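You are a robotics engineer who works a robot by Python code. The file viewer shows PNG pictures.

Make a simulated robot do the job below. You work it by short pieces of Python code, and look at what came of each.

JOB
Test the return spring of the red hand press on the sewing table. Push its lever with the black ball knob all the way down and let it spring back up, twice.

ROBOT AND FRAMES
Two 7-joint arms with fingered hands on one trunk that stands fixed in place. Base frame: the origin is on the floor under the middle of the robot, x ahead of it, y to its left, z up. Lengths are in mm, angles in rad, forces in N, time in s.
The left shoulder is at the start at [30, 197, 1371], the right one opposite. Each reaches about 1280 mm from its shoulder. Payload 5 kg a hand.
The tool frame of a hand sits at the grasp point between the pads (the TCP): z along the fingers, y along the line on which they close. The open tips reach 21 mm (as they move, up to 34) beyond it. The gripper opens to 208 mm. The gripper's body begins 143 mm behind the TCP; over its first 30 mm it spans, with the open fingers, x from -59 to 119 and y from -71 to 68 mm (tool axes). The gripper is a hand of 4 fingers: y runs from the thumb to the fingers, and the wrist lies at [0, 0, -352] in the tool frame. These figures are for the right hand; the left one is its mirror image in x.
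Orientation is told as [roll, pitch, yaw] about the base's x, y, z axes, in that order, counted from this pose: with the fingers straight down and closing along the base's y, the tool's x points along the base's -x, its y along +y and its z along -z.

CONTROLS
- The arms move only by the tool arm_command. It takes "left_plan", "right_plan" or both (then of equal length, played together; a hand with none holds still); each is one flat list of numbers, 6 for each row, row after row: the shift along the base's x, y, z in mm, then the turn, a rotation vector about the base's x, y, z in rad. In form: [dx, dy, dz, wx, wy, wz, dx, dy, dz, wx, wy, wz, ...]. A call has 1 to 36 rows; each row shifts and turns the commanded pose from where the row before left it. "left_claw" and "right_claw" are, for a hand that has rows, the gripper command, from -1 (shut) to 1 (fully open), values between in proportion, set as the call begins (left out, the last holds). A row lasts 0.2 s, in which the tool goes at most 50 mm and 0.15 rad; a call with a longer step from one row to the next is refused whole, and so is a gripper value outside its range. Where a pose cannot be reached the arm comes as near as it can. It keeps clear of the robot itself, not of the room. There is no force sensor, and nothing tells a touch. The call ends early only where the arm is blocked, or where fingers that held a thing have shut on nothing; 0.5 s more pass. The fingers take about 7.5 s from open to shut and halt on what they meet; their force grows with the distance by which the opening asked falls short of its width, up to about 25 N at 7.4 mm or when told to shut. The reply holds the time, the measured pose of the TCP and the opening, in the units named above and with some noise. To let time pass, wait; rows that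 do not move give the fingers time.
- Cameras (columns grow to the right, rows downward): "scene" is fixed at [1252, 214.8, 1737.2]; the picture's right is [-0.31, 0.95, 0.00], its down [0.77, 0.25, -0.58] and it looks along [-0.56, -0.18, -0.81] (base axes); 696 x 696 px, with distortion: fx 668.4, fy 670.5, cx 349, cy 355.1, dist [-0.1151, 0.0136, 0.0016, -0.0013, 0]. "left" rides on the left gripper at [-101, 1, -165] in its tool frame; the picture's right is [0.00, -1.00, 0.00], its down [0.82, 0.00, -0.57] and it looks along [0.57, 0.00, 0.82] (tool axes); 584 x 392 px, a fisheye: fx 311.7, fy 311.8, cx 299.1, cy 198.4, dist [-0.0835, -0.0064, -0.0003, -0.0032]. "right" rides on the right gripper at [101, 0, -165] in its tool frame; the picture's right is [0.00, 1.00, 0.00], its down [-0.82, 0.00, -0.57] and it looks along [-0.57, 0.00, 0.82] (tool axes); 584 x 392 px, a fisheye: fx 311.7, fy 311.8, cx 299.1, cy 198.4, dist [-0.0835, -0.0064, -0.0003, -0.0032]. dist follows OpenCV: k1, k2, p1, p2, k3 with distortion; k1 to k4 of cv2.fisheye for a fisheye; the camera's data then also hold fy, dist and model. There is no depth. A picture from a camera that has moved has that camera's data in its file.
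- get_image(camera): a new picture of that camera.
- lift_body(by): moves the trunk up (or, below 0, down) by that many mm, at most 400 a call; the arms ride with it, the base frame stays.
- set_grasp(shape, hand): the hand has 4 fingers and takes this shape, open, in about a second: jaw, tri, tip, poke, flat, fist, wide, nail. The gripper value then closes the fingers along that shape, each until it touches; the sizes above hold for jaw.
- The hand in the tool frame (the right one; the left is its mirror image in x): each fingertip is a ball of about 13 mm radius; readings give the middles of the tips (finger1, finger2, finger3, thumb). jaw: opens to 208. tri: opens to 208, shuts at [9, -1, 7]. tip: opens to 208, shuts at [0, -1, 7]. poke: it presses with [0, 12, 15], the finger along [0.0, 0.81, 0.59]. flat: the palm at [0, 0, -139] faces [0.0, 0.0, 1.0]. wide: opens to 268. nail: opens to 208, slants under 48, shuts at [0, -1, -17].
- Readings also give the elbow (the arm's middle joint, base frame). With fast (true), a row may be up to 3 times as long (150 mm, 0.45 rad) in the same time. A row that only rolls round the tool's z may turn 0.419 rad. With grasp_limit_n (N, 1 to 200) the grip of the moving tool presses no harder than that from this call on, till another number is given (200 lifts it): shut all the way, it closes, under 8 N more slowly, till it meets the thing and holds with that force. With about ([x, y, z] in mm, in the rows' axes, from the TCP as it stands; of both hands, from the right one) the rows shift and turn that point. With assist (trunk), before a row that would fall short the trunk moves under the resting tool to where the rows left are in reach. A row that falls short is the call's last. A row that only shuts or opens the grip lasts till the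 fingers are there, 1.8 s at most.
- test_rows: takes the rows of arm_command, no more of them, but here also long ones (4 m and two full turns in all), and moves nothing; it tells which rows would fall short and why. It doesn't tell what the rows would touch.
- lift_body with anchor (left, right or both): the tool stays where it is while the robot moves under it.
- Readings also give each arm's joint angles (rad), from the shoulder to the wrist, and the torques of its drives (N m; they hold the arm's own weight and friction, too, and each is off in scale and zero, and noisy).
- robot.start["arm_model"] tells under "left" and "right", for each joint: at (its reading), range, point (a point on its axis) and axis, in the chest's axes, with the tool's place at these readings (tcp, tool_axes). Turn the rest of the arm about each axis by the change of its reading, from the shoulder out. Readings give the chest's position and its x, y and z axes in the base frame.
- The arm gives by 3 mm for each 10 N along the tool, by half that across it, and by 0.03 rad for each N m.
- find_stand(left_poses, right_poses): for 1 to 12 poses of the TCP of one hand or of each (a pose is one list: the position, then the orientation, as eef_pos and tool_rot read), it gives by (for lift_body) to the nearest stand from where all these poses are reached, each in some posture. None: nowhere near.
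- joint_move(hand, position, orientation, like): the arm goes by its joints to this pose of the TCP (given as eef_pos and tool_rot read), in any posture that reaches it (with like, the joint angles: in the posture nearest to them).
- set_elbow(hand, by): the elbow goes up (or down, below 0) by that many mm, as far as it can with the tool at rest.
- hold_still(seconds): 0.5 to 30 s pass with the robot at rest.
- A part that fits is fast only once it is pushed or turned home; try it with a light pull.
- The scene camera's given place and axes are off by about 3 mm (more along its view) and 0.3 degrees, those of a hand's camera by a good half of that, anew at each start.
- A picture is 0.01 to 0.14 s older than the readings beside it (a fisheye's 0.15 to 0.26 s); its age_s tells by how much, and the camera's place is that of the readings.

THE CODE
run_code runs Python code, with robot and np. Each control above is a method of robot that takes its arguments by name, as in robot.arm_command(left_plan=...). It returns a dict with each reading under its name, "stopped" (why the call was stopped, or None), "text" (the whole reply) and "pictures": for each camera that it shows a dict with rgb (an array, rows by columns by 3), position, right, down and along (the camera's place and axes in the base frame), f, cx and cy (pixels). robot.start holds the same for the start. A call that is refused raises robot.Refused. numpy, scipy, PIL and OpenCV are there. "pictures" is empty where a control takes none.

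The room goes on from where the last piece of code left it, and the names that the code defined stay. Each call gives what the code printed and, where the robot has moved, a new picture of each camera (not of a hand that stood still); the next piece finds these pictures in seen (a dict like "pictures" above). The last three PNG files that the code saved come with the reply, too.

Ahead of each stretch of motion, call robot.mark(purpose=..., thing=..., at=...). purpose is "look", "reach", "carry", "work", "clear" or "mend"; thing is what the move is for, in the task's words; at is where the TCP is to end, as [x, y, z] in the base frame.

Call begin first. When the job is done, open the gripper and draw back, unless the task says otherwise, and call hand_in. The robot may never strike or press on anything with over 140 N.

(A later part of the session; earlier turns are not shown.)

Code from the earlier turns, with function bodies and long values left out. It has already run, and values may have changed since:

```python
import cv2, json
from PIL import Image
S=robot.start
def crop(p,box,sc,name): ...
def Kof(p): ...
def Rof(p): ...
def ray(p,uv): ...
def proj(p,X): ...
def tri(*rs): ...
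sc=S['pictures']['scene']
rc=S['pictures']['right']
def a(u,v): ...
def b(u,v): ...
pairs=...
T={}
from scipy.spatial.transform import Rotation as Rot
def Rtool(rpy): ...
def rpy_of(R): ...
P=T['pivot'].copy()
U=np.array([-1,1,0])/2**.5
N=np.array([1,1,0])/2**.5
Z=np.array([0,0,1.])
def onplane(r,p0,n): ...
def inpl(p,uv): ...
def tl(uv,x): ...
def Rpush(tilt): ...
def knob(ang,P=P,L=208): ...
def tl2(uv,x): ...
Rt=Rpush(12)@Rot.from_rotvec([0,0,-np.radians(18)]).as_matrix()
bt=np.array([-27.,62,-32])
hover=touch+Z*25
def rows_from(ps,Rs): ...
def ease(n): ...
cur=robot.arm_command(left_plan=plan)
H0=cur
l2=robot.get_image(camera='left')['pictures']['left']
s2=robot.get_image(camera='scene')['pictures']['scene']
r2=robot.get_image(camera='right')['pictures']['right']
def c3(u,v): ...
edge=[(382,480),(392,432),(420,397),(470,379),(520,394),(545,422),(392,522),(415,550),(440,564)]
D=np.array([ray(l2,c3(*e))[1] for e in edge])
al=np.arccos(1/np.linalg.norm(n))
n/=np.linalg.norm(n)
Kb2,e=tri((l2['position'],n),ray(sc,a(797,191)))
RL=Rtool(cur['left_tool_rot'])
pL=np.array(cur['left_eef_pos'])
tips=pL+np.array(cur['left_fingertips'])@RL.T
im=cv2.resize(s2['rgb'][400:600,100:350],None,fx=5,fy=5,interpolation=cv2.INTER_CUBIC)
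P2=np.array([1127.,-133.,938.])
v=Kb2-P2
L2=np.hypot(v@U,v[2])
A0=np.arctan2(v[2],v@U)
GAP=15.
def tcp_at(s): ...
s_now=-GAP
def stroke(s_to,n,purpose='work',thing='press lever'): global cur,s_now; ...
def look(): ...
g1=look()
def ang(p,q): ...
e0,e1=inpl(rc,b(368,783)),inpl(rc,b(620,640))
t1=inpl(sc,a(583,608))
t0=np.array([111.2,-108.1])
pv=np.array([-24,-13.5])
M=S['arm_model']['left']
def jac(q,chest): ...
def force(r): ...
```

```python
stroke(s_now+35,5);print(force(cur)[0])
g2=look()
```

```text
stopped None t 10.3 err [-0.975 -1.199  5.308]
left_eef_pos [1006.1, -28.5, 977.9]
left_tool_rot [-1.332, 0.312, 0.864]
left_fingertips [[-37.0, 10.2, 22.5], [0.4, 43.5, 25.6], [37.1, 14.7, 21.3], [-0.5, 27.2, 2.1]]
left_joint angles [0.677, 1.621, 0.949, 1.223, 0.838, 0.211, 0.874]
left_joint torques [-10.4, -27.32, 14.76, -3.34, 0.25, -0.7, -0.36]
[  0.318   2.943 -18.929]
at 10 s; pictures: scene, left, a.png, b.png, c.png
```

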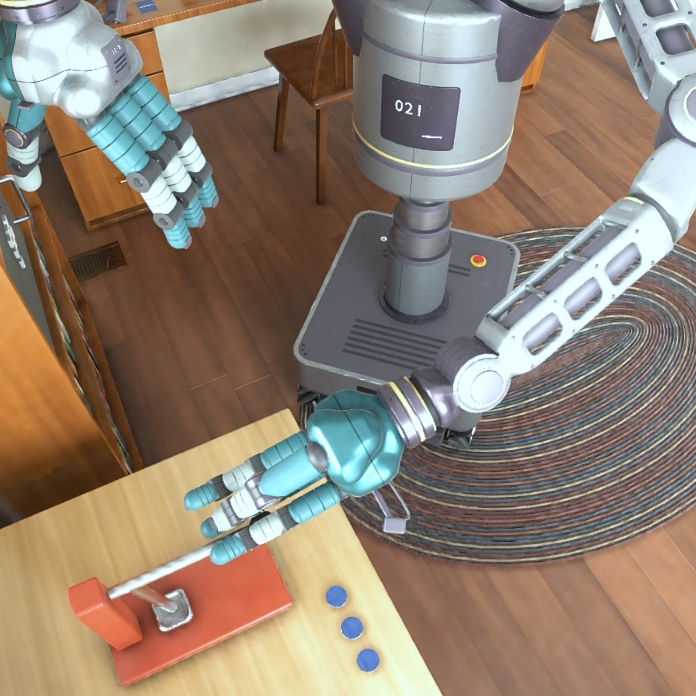

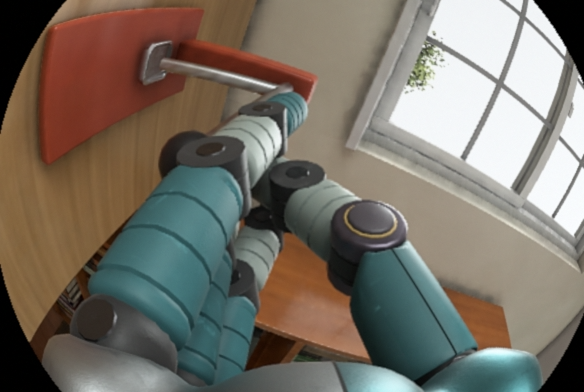

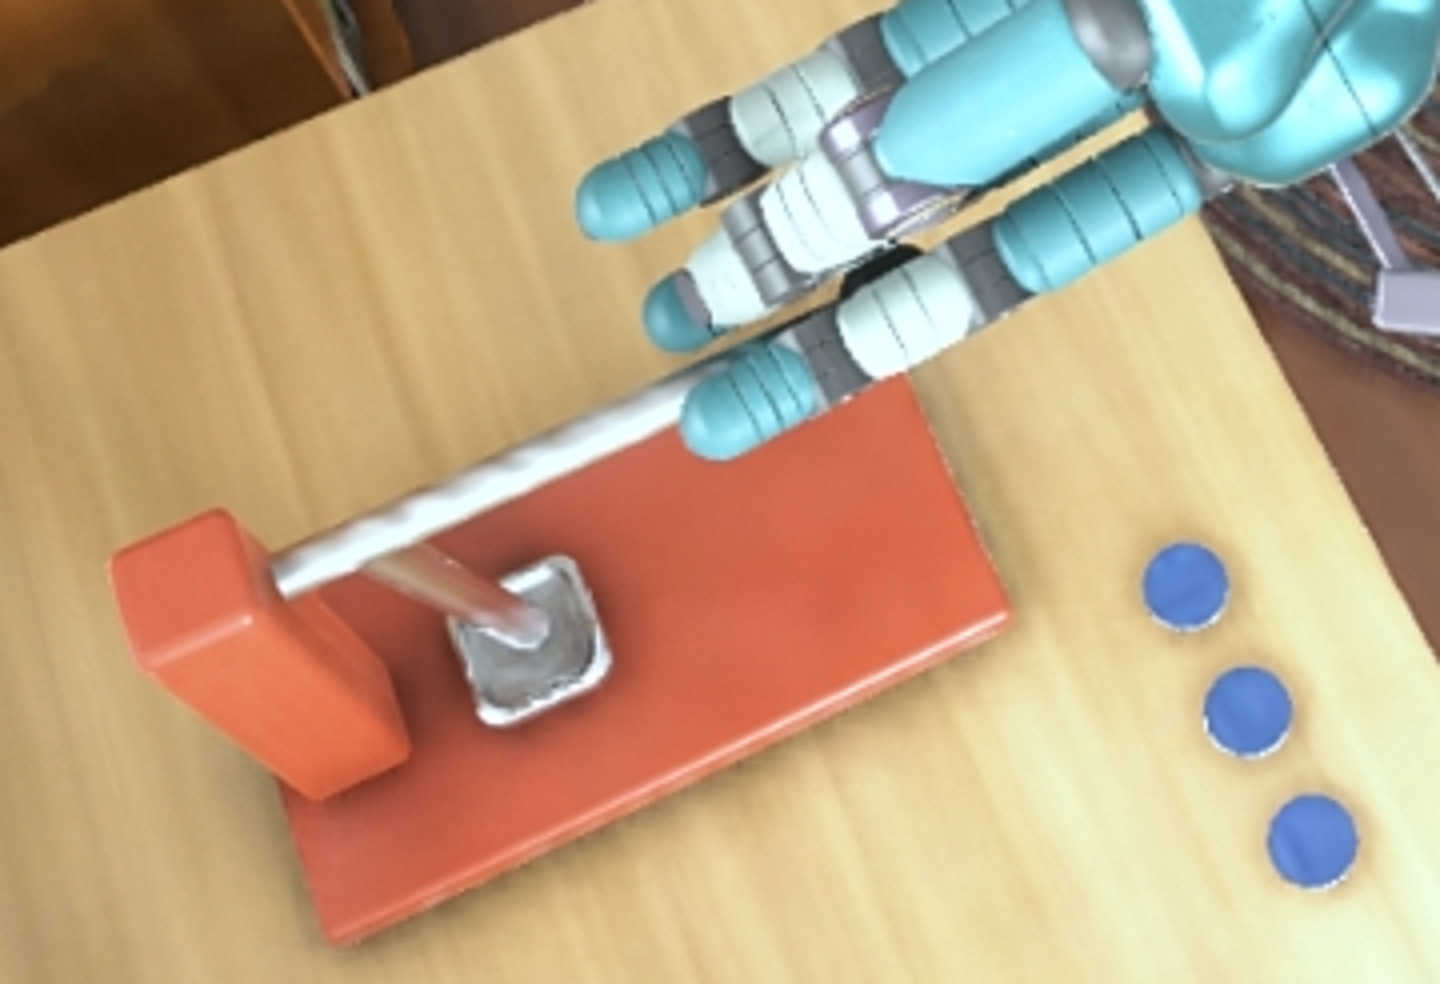

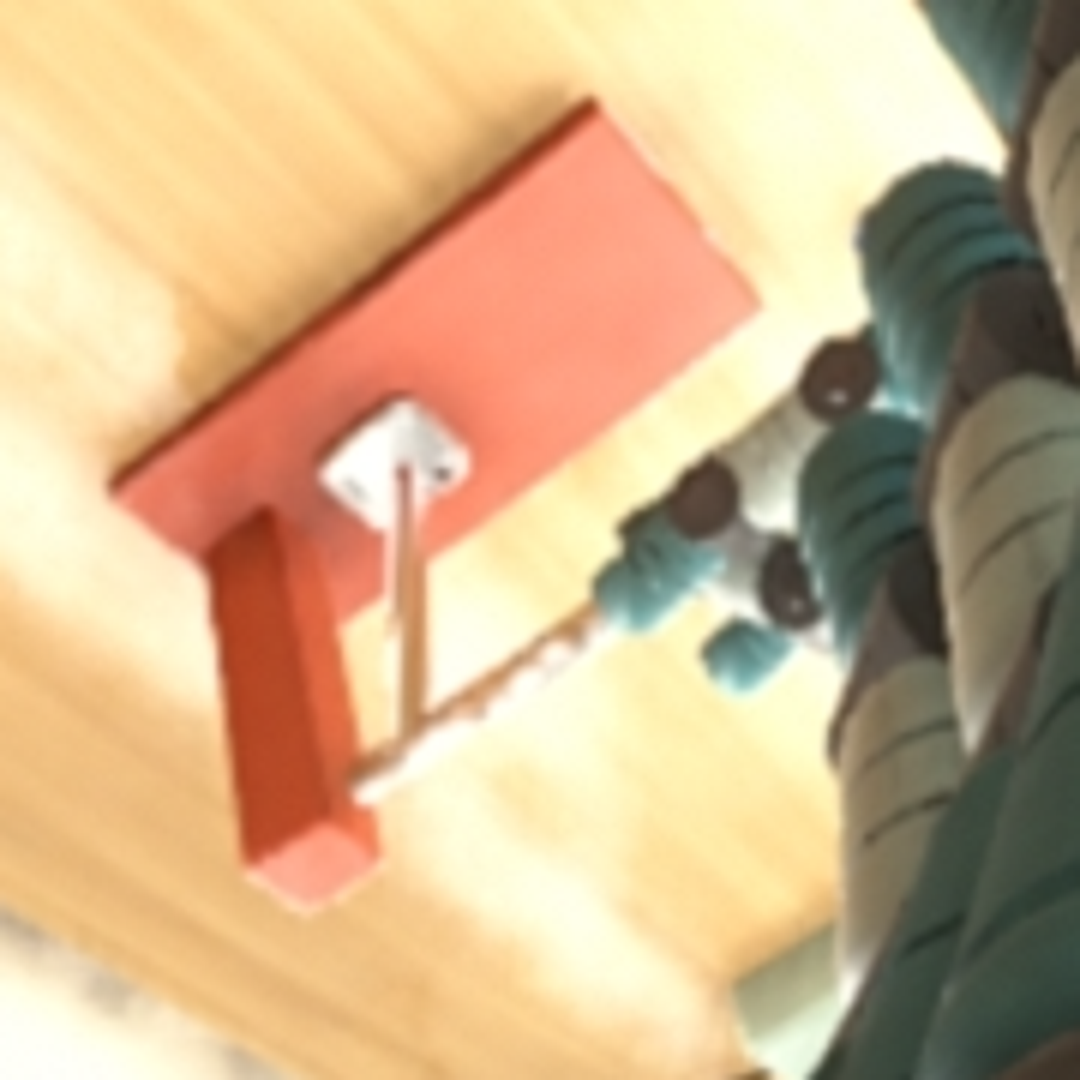

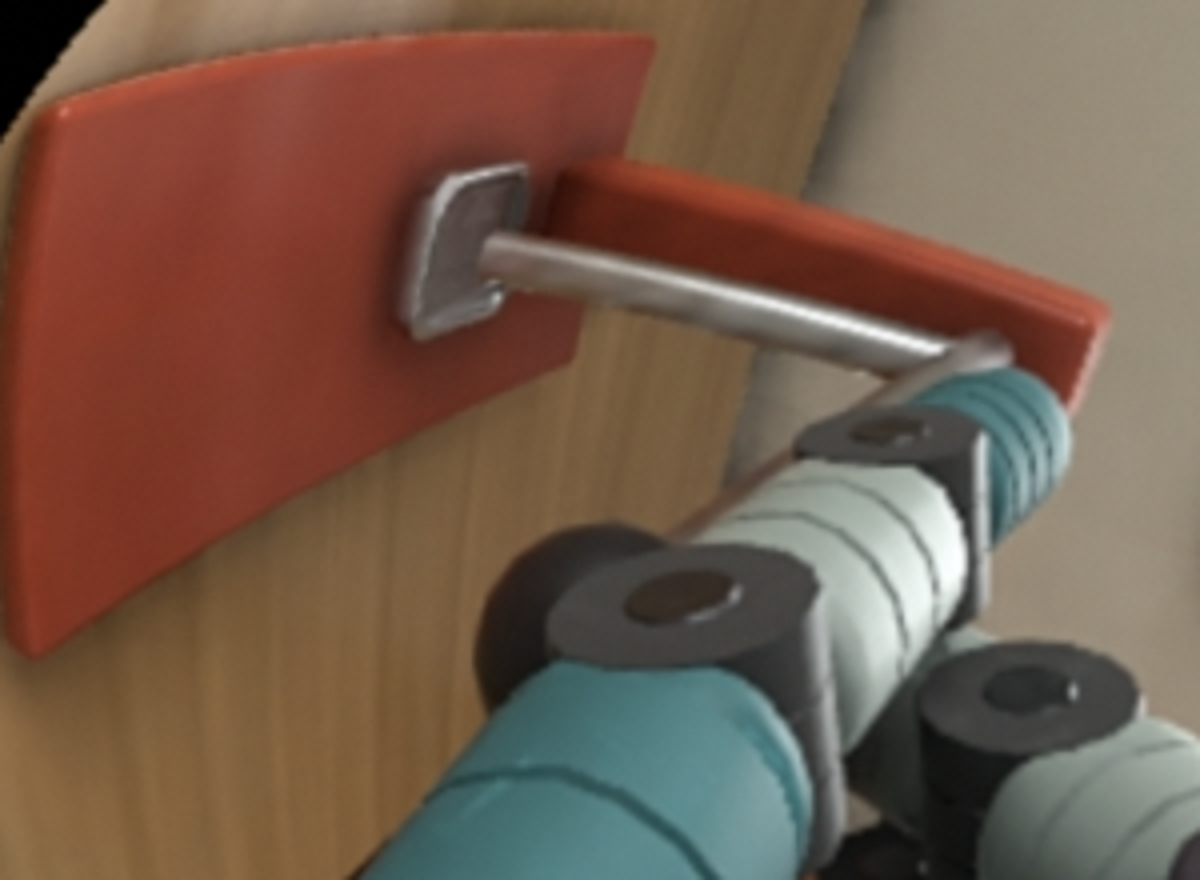

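```python
stroke(s_now+8,2);print(force(cur)[0])
g3=look()
def rodfit(p):
    # centre of the bright rod, by scanning height in the lever's plane
    img=p['rgb'].astype(np.float32); out=[]
    for u in (40,60,80,100,115):
        zs=np.arange(-45,85,0.25); uv=proj(p,P+U*u+np.outer(zs,Z)).astype(np.float32)
        c=cv2.remap(img,uv[None,:,0],uv[None,:,1],cv2.INTER_LINEAR)[0]
        wv=np.clip(c[:,2]/(c[:,0]+1)-0.78,0,0.12); out.append((wv@zs)/max(wv.sum(),1e-9))
    return np.array(out)
for nm,p in [('rest',sc),('1',g1['scene']),('2',g2['scene']),('3',g3['scene'])]:
    z=rodfit(p);print(nm,z,np.degrees(np.arctan2(z[2:]+13.5,np.array([80,100,115])+24)).mean())
im=np.hstack([cv2.resize(g['scene']['rgb'][535:645,100:220],None,fx=6,fy=6,interpolation=cv2.INTER_CUBIC) for g in (g2,g3)]);Image.fromarray(im).save('b.png')
```

```text
stopped None t 11.2 err [-1.628 -0.146 12.216]
left_eef_pos [1006.3, -28.3, 976.9]
left_tool_rot [-1.317, 0.305, 0.871]
left_fingertips [[-36.7, 4.3, 20.0], [-0.1, 43.1, 26.0], [37.1, 14.7, 21.3], [-0.2, 25.7, 2.1]]
left_joint angles [0.672, 1.618, 0.946, 1.222, 0.84, 0.195, 0.874]
left_joint torques [-7.71, -22.57, 5.64, -4.45, -0.02, -3.96, -0.31]
[  2.047   2.005 -32.242]
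rest [ 2.283  1.46  36.643 46.663 53.323] 25.766156565355043
1 [-9.47  -5.831 -4.09  -2.319 -0.012] 5.288407790416391
2 [-16.312 -14.823 -13.858 -13.051 -14.048] -0.07193486893679871
3 [-16.425 -15.027 -13.869 -12.973 -14.055] -0.06278026783130349
at 11 s; pictures: scene, left, a.png, c.png, b.png
```

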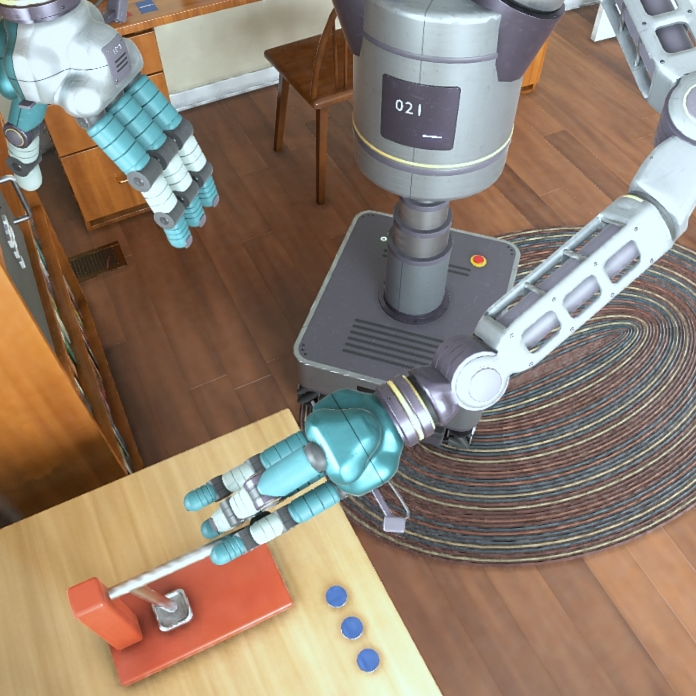

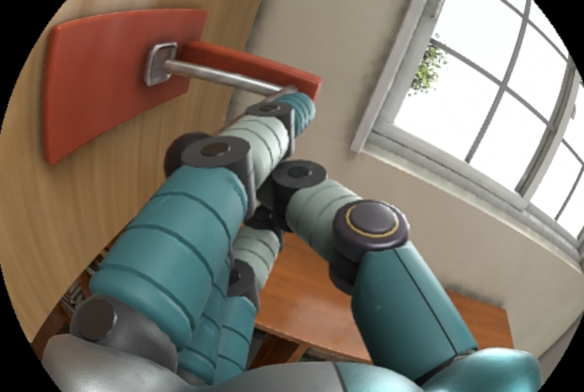

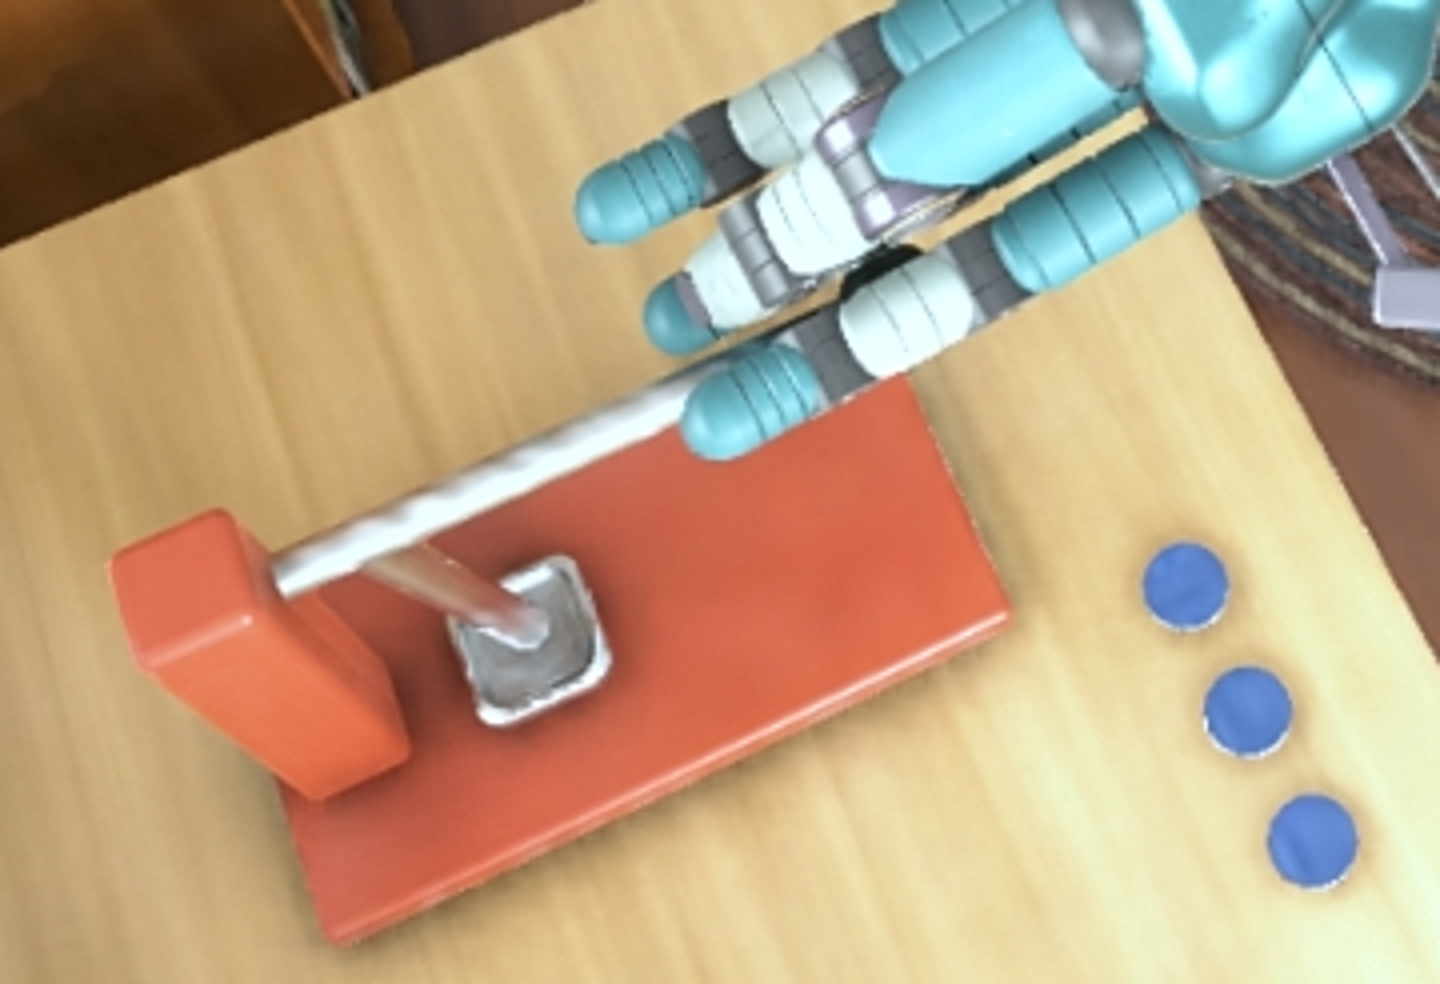

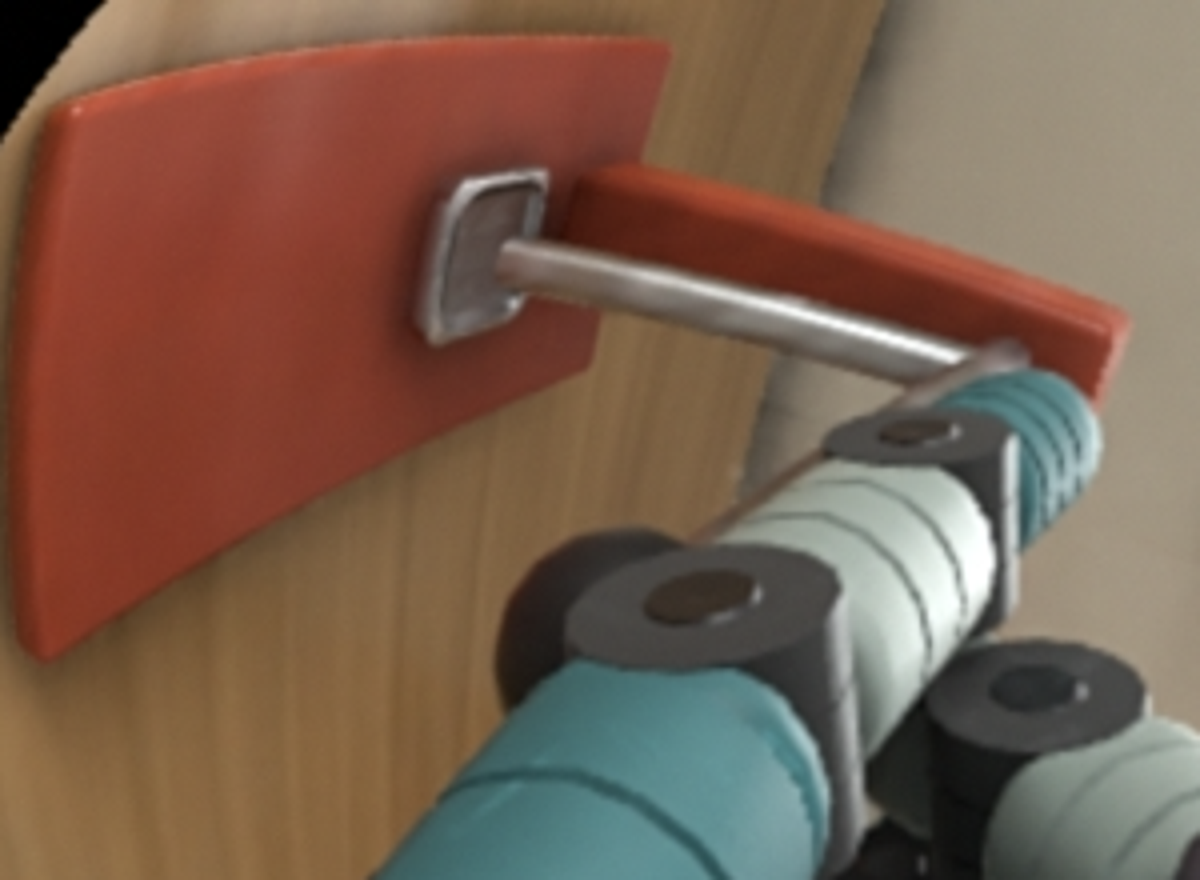

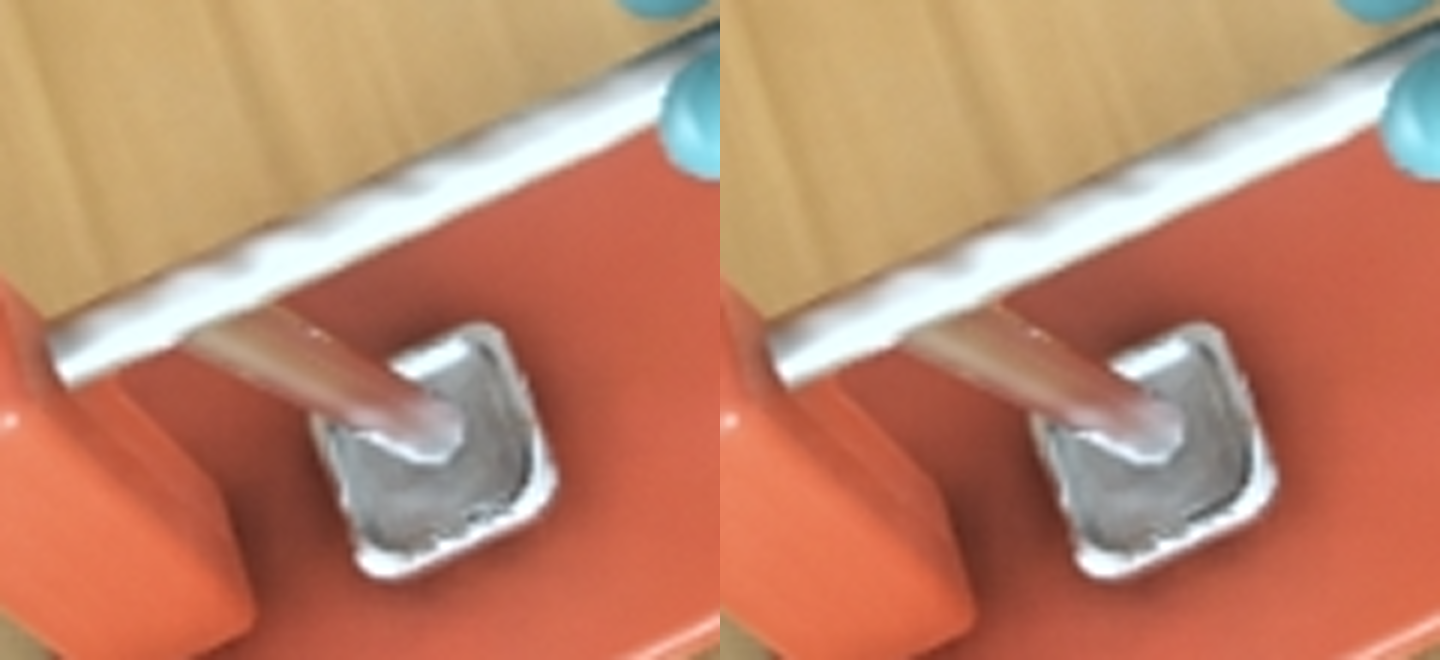

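```python
S_BOT=s_now-5
stroke(-28,5,purpose='clear');print(force(cur)[0])
g4=look()
def lever_deg(p):
    z=rodfit(p);return np.degrees(np.arctan2(z[2:]+13.5,np.array([80,100,115])+24)).mean()
print(lever_deg(g4['scene']),lever_deg(sc))
```

```text
stopped None t 12.7 err [ 2.051  4.275 -1.273]
left_eef_pos [1022.8, -36.7, 1117.4]
left_tool_rot [-1.347, 0.308, 0.853]
left_fingertips [[-35.7, 18.0, 23.0], [0.5, 48.2, 27.0], [37.1, 14.7, 21.3], [-0.2, 27.3, 1.7]]
left_joint angles [0.639, 1.428, 0.983, 1.346, 0.911, 0.131, 0.958]
left_joint torques [-18.77, -33.53, 29.78, -1.09, 0.57, 4.74, -0.14]
[ 2.    -0.231  0.029]
26.54421888603416 25.766156565355043
at 13 s; pictures: scene, left, a.png, b.png, c.png
```

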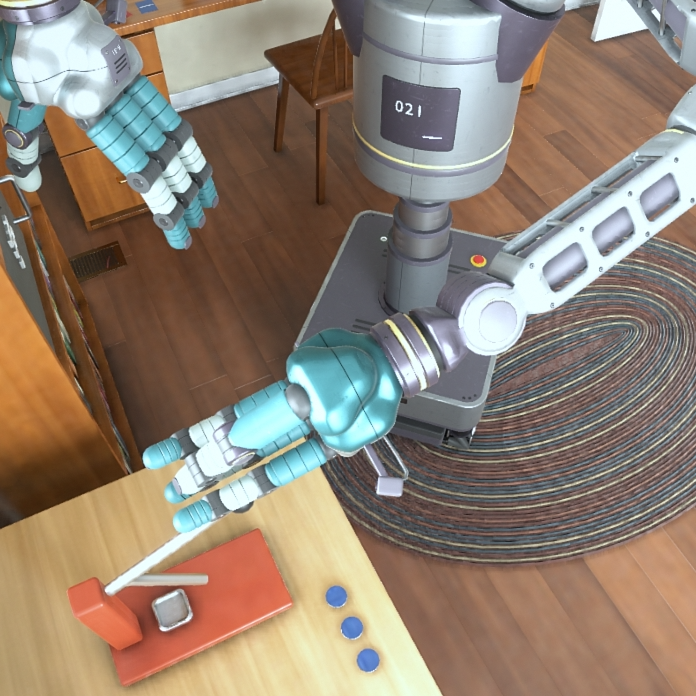

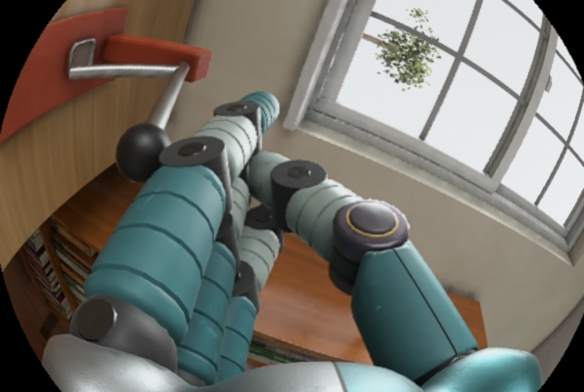

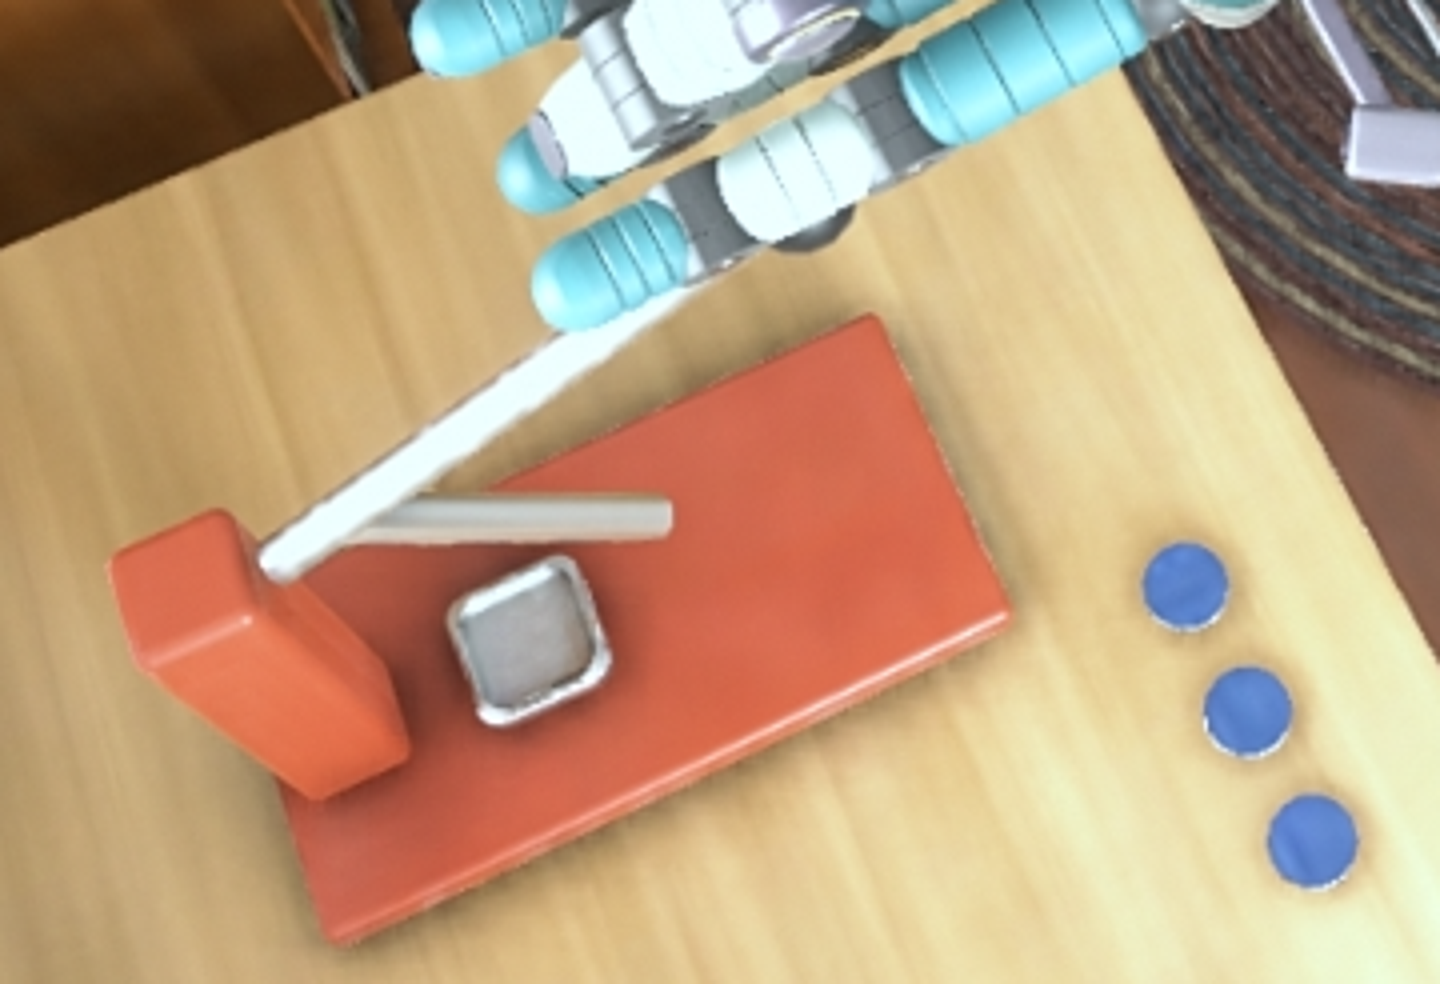

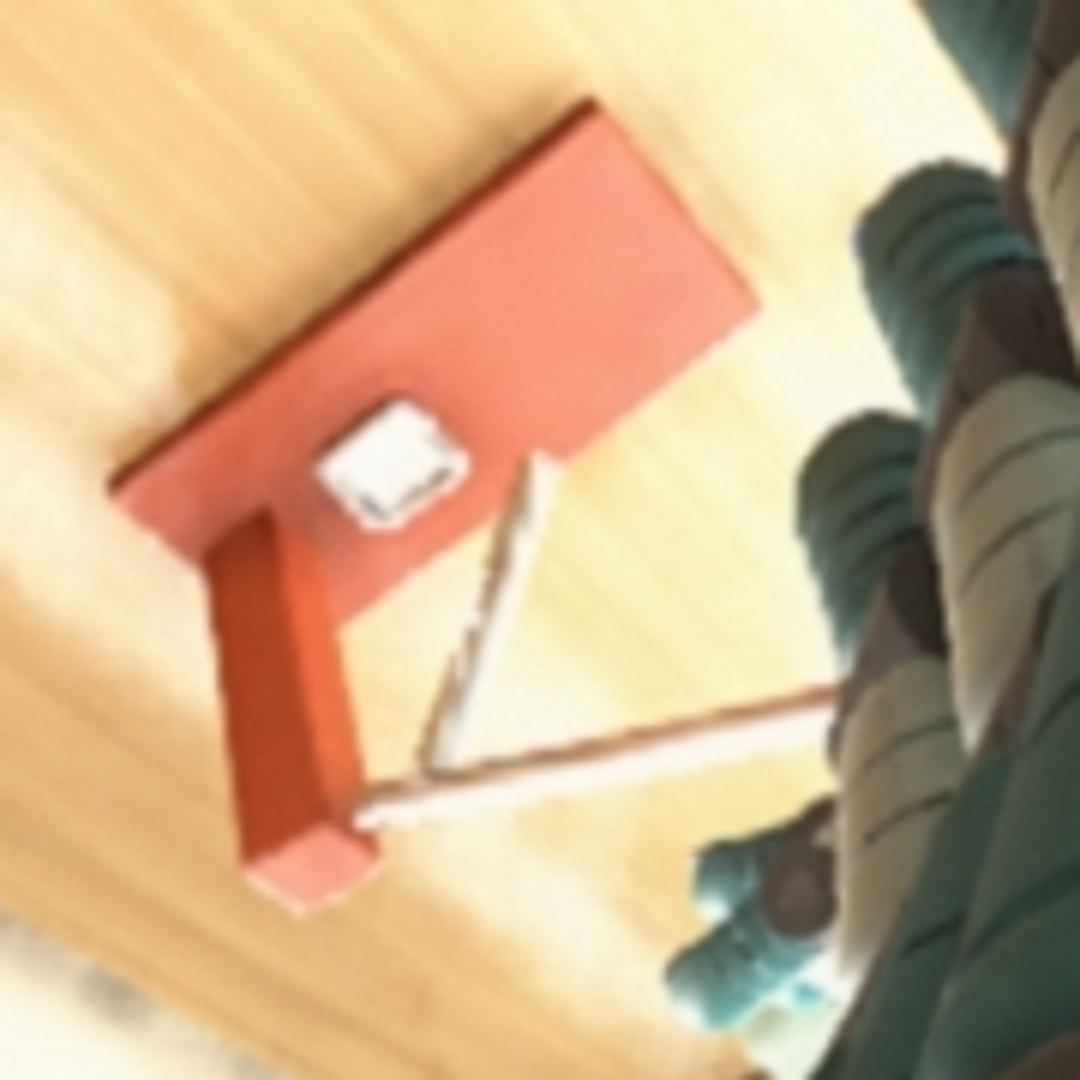

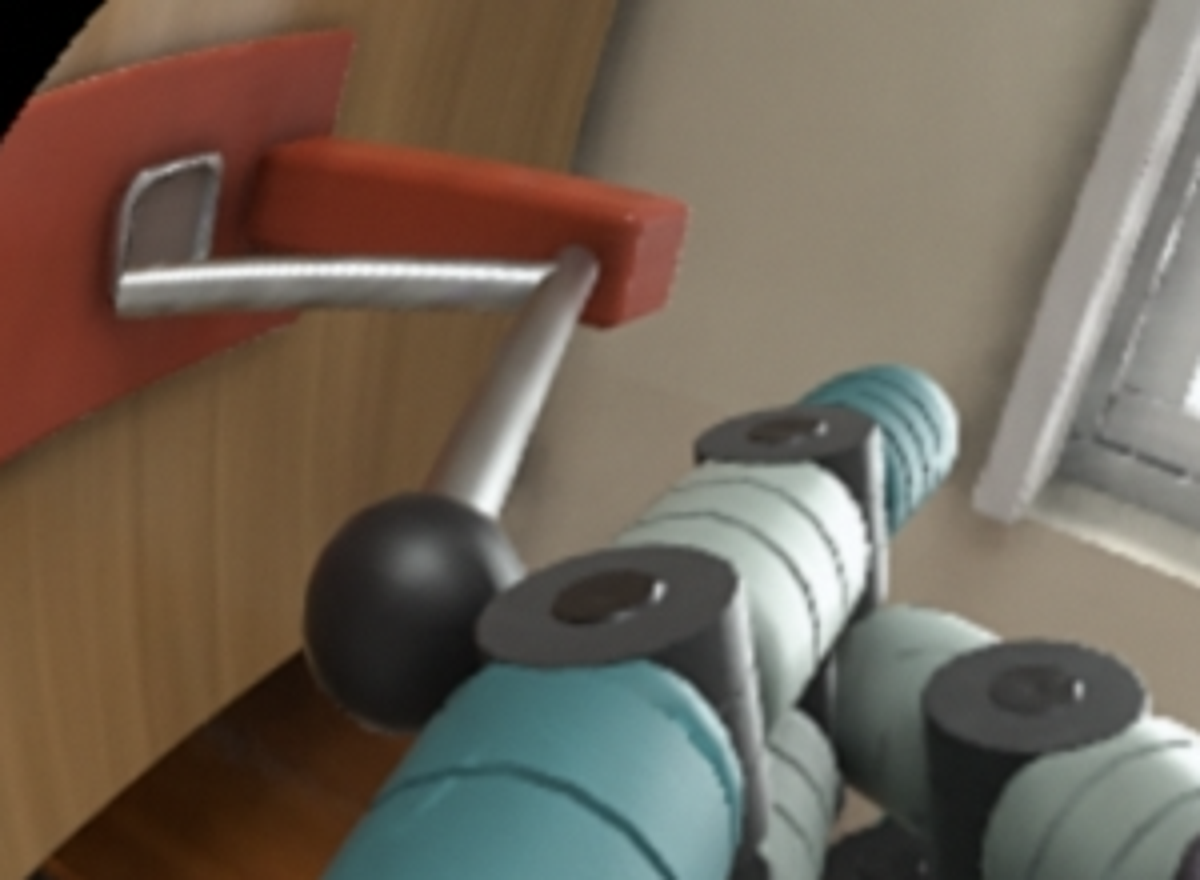

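```python
stroke(S_BOT,10);print(force(cur)[0])
g5=look();print(lever_deg(g5['scene']))
im=np.hstack([cv2.resize(g['scene']['rgb'][535:645,100:220],None,fx=6,fy=6,interpolation=cv2.INTER_CUBIC) for g in (g3,g5)]);Image.fromarray(im).save('b.png')
```

```text
stopped None t 15.2 err [ 1.03  -0.904  9.779]
left_eef_pos [1008.4, -28.5, 979.4]
left_tool_rot [-1.327, 0.314, 0.863]
left_fingertips [[-37.3, 9.1, 21.7], [-0.5, 49.8, 27.0], [37.1, 14.7, 21.3], [-1.2, 26.1, 1.6]]
left_joint angles [0.67, 1.614, 0.937, 1.22, 0.857, 0.215, 0.867]
left_joint torques [-8.91, -25.98, 11.5, -4.7, 0.21, -1.98, -0.4]
[  2.127   3.234 -23.512]
-0.051020256845459105
at 15 s; pictures: scene, left, a.png, c.png, b.png
```

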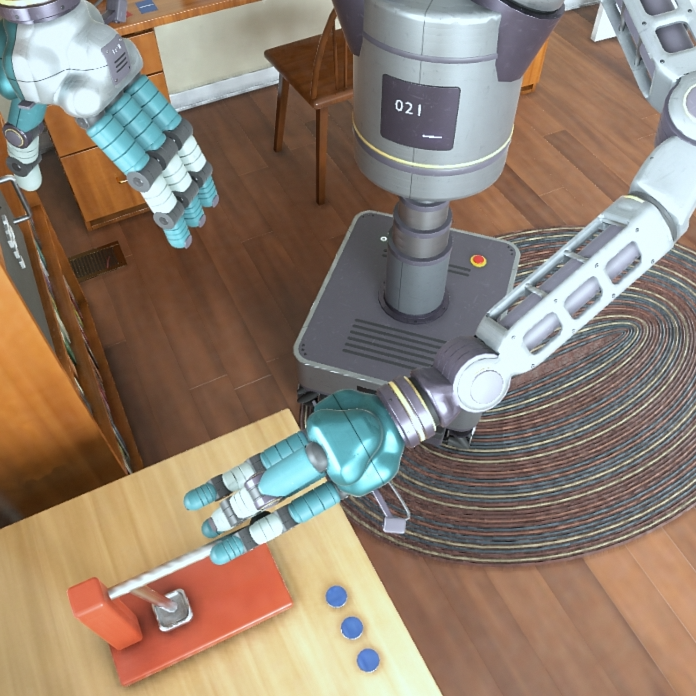

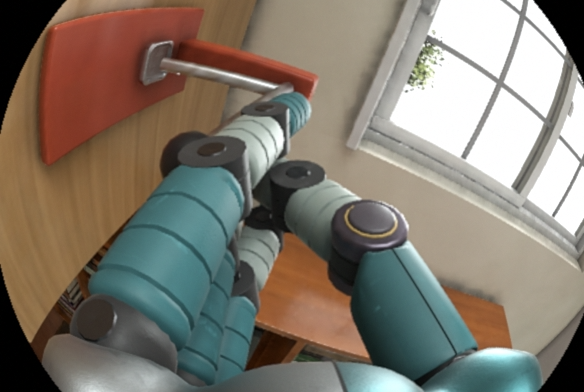

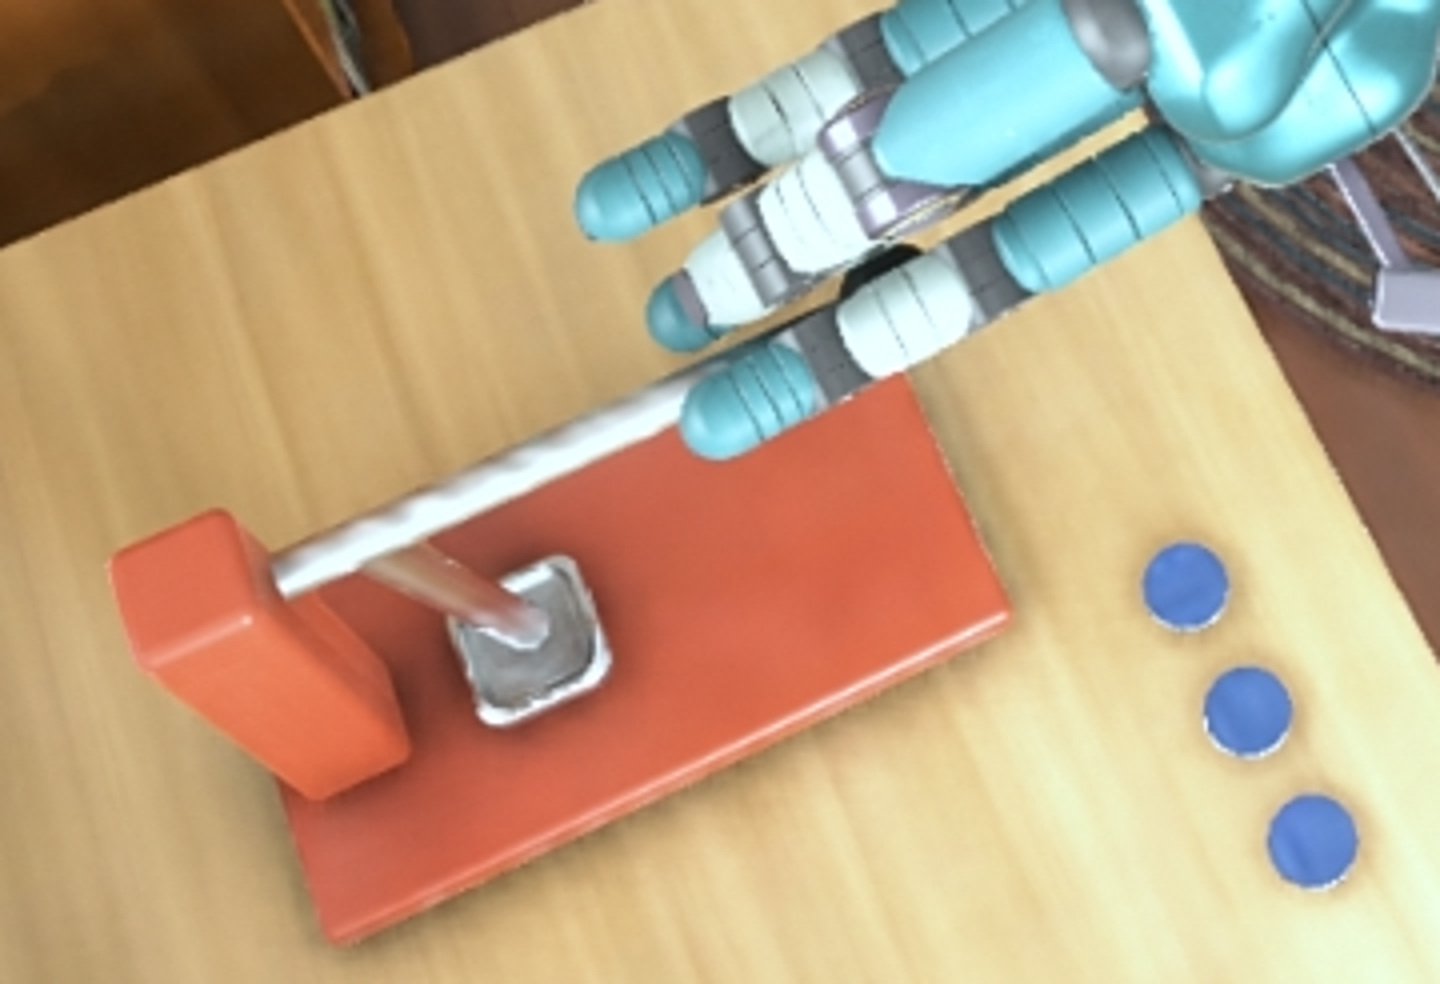

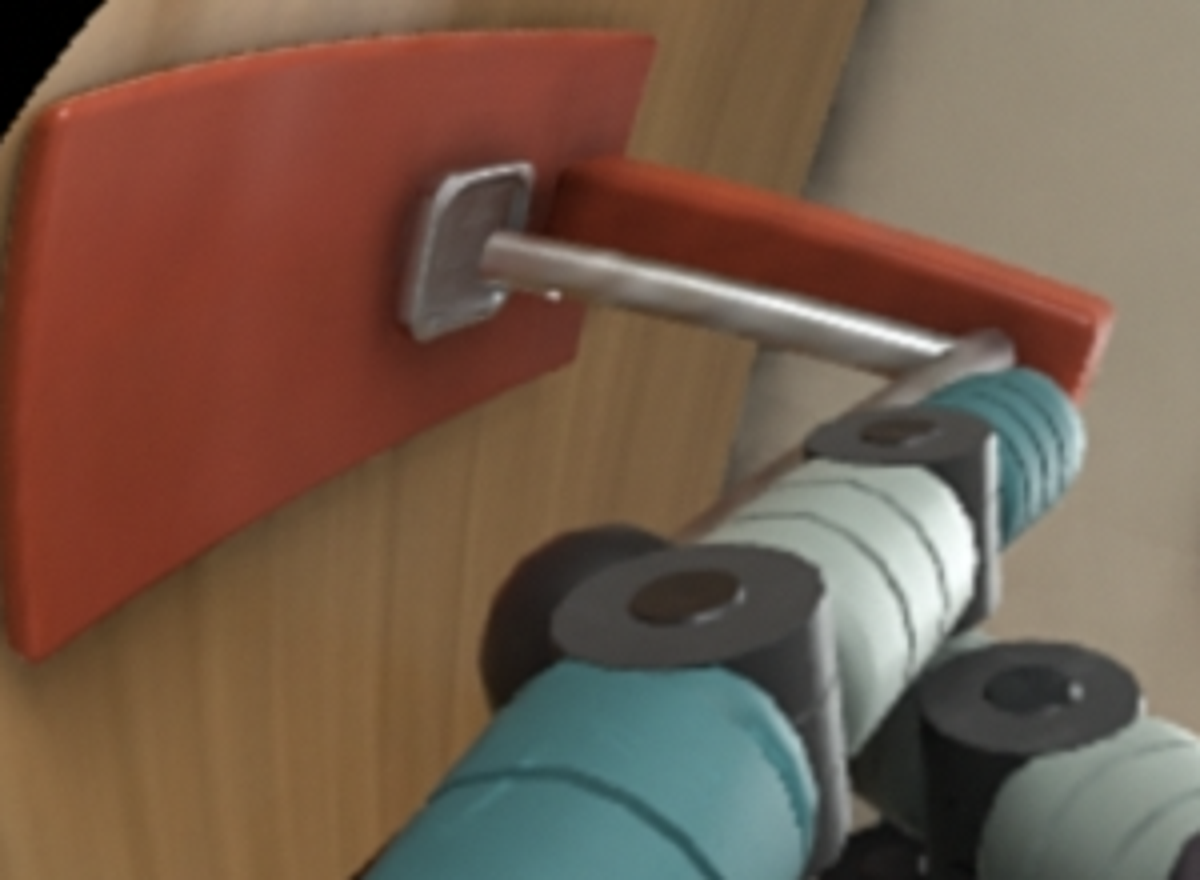

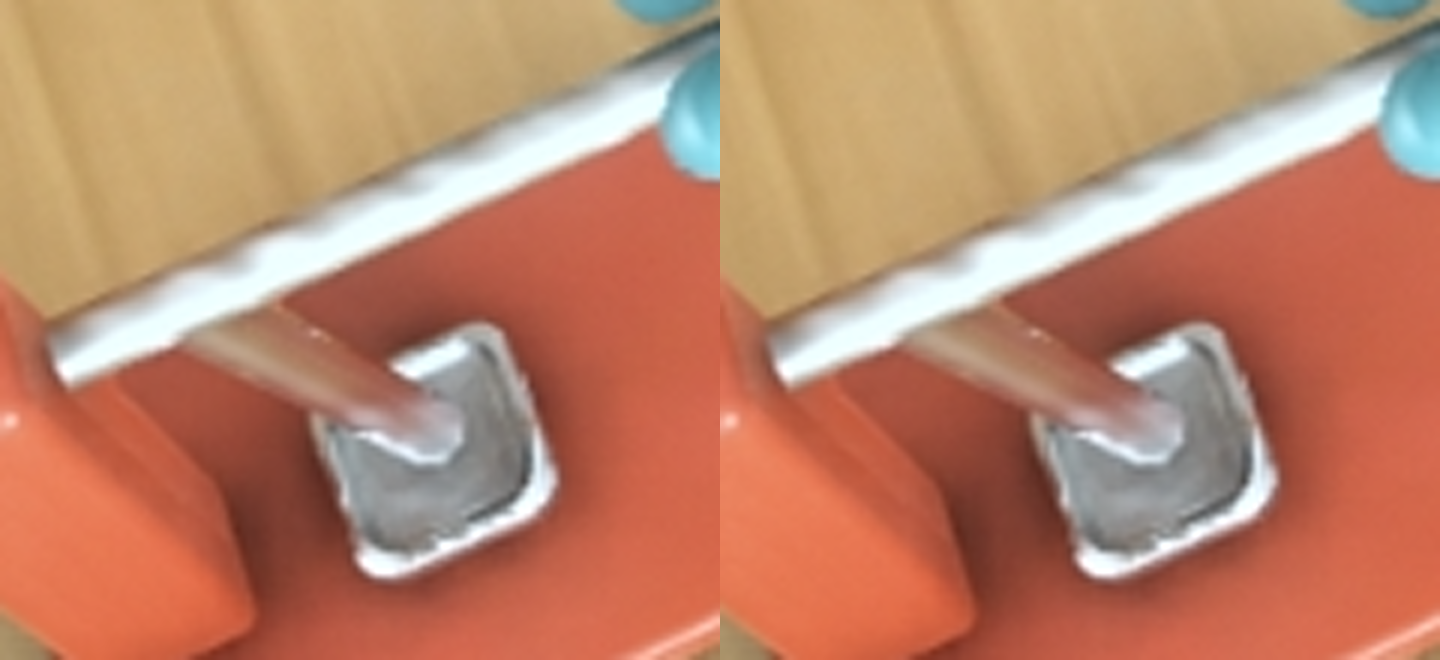

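```python
pa=[tcp_at(s) for s in np.linspace(s_now,-15,60)]
end=hover+np.array([-120,100,110]);c=hover+np.array([5,-5,90])
pa+=[(1-u)**2*hover+2*u*(1-u)*c+u*u*end for u in np.linspace(0,1,60)[1:]]
pa=np.array(pa);d=np.r_[0,np.cumsum(np.linalg.norm(np.diff(pa,axis=0),axis=1))]
st=np.array([22,44,48,48,48,48,44,36,22,8.]);st=np.r_[0,np.cumsum(st)]/st.sum()*d[-1];print(np.diff(st))
ps=[np.array([np.interp(x,d,pa[:,i]) for i in range(3)]) for x in st]
plan=rows_from(ps,[Rt]*len(ps))
t=robot.test_rows(left_plan=plan)['text'];print(t)
if t.startswith('every row'):
    robot.mark(purpose='clear',thing='press lever',at=[float(x) for x in end])
    cur=robot.arm_command(left_plan=plan,left_claw=1);print(cur['text'])
    g6=look();print(lever_deg(g6['scene']),lever_deg(sc))
    im=np.hstack([cv2.resize(p['rgb'][470:696,50:390],None,fx=2.5,fy=2.5,interpolation=cv2.INTER_CUBIC) for p in (sc,g6['scene'])]);Image.fromarray(im).save('b.png')
```

```text
[21.031 42.062 45.886 45.886 45.886 45.886 42.062 34.414 21.031  7.648]
every row is in reach
left fingertips at the last pose, as now bent (base frame): [[937.0, 73.0, 1190.0], [903.0, 39.0, 1163.0], [890.0, 18.0, 1207.0], [895.0, 58.0, 1189.0]]
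time: 17.7
left_eef_pos: [903.4, 60.0, 1212.8]
left_tool_rot: [-1.352, 0.308, 0.852]
left_opening: 201.5
left_shape: flat
left_fingertips: [[-36.8, 14.6, 22.4], [0.6, 50.5, 26.7], [37.1, 14.7, 21.3], [0.3, 28.6, 0.5]]
left_joint angles: [0.963, 1.23, 1.145, 1.775, 0.953, 0.033, 0.935]
left_joint torques: [-15.84, -28.29, 31.41, -0.76, 0.37, 4.78, -0.09]
left_elbow: [323.4, 574.6, 1384.3]
right_eef_pos: [747.1, -262.2, 1207.4]
right_tool_rot: [0.002, -0.001, 0.001]
right_opening: 207.7
right_shape: jaw
right_fingertips: [[37.0, 115.2, 9.3], [0.1, 115.7, 8.7], [-36.5, 115.8, 9.1], [0.6, -118.8, 5.5]]
right_joint angles: [0.07, 0.616, 0.124, 1.45, -0.471, 1.134, -1.326]
right_joint torques: [-16.12, -44.87, 12.15, -18.67, 0.1, 0.1, 0.38]
right_elbow: [341.3, -337.2, 1708.4]
left joints allow a turn about the tool's z of: [6.283, -4.014]
trunk travel left (down, up): [-223.0, 267.0]
chest position: [-1.8, -6.8, 1373.3]
chest axes: [[1.0, 0.0001, 0.0015], [-0.0001, 1.0, 0.0046], [-0.0015, -0.0046, 1.0]]
25.77030530126817 25.766156565355043
at 18 s; pictures: scene, left, a.png, c.png, b.png
```

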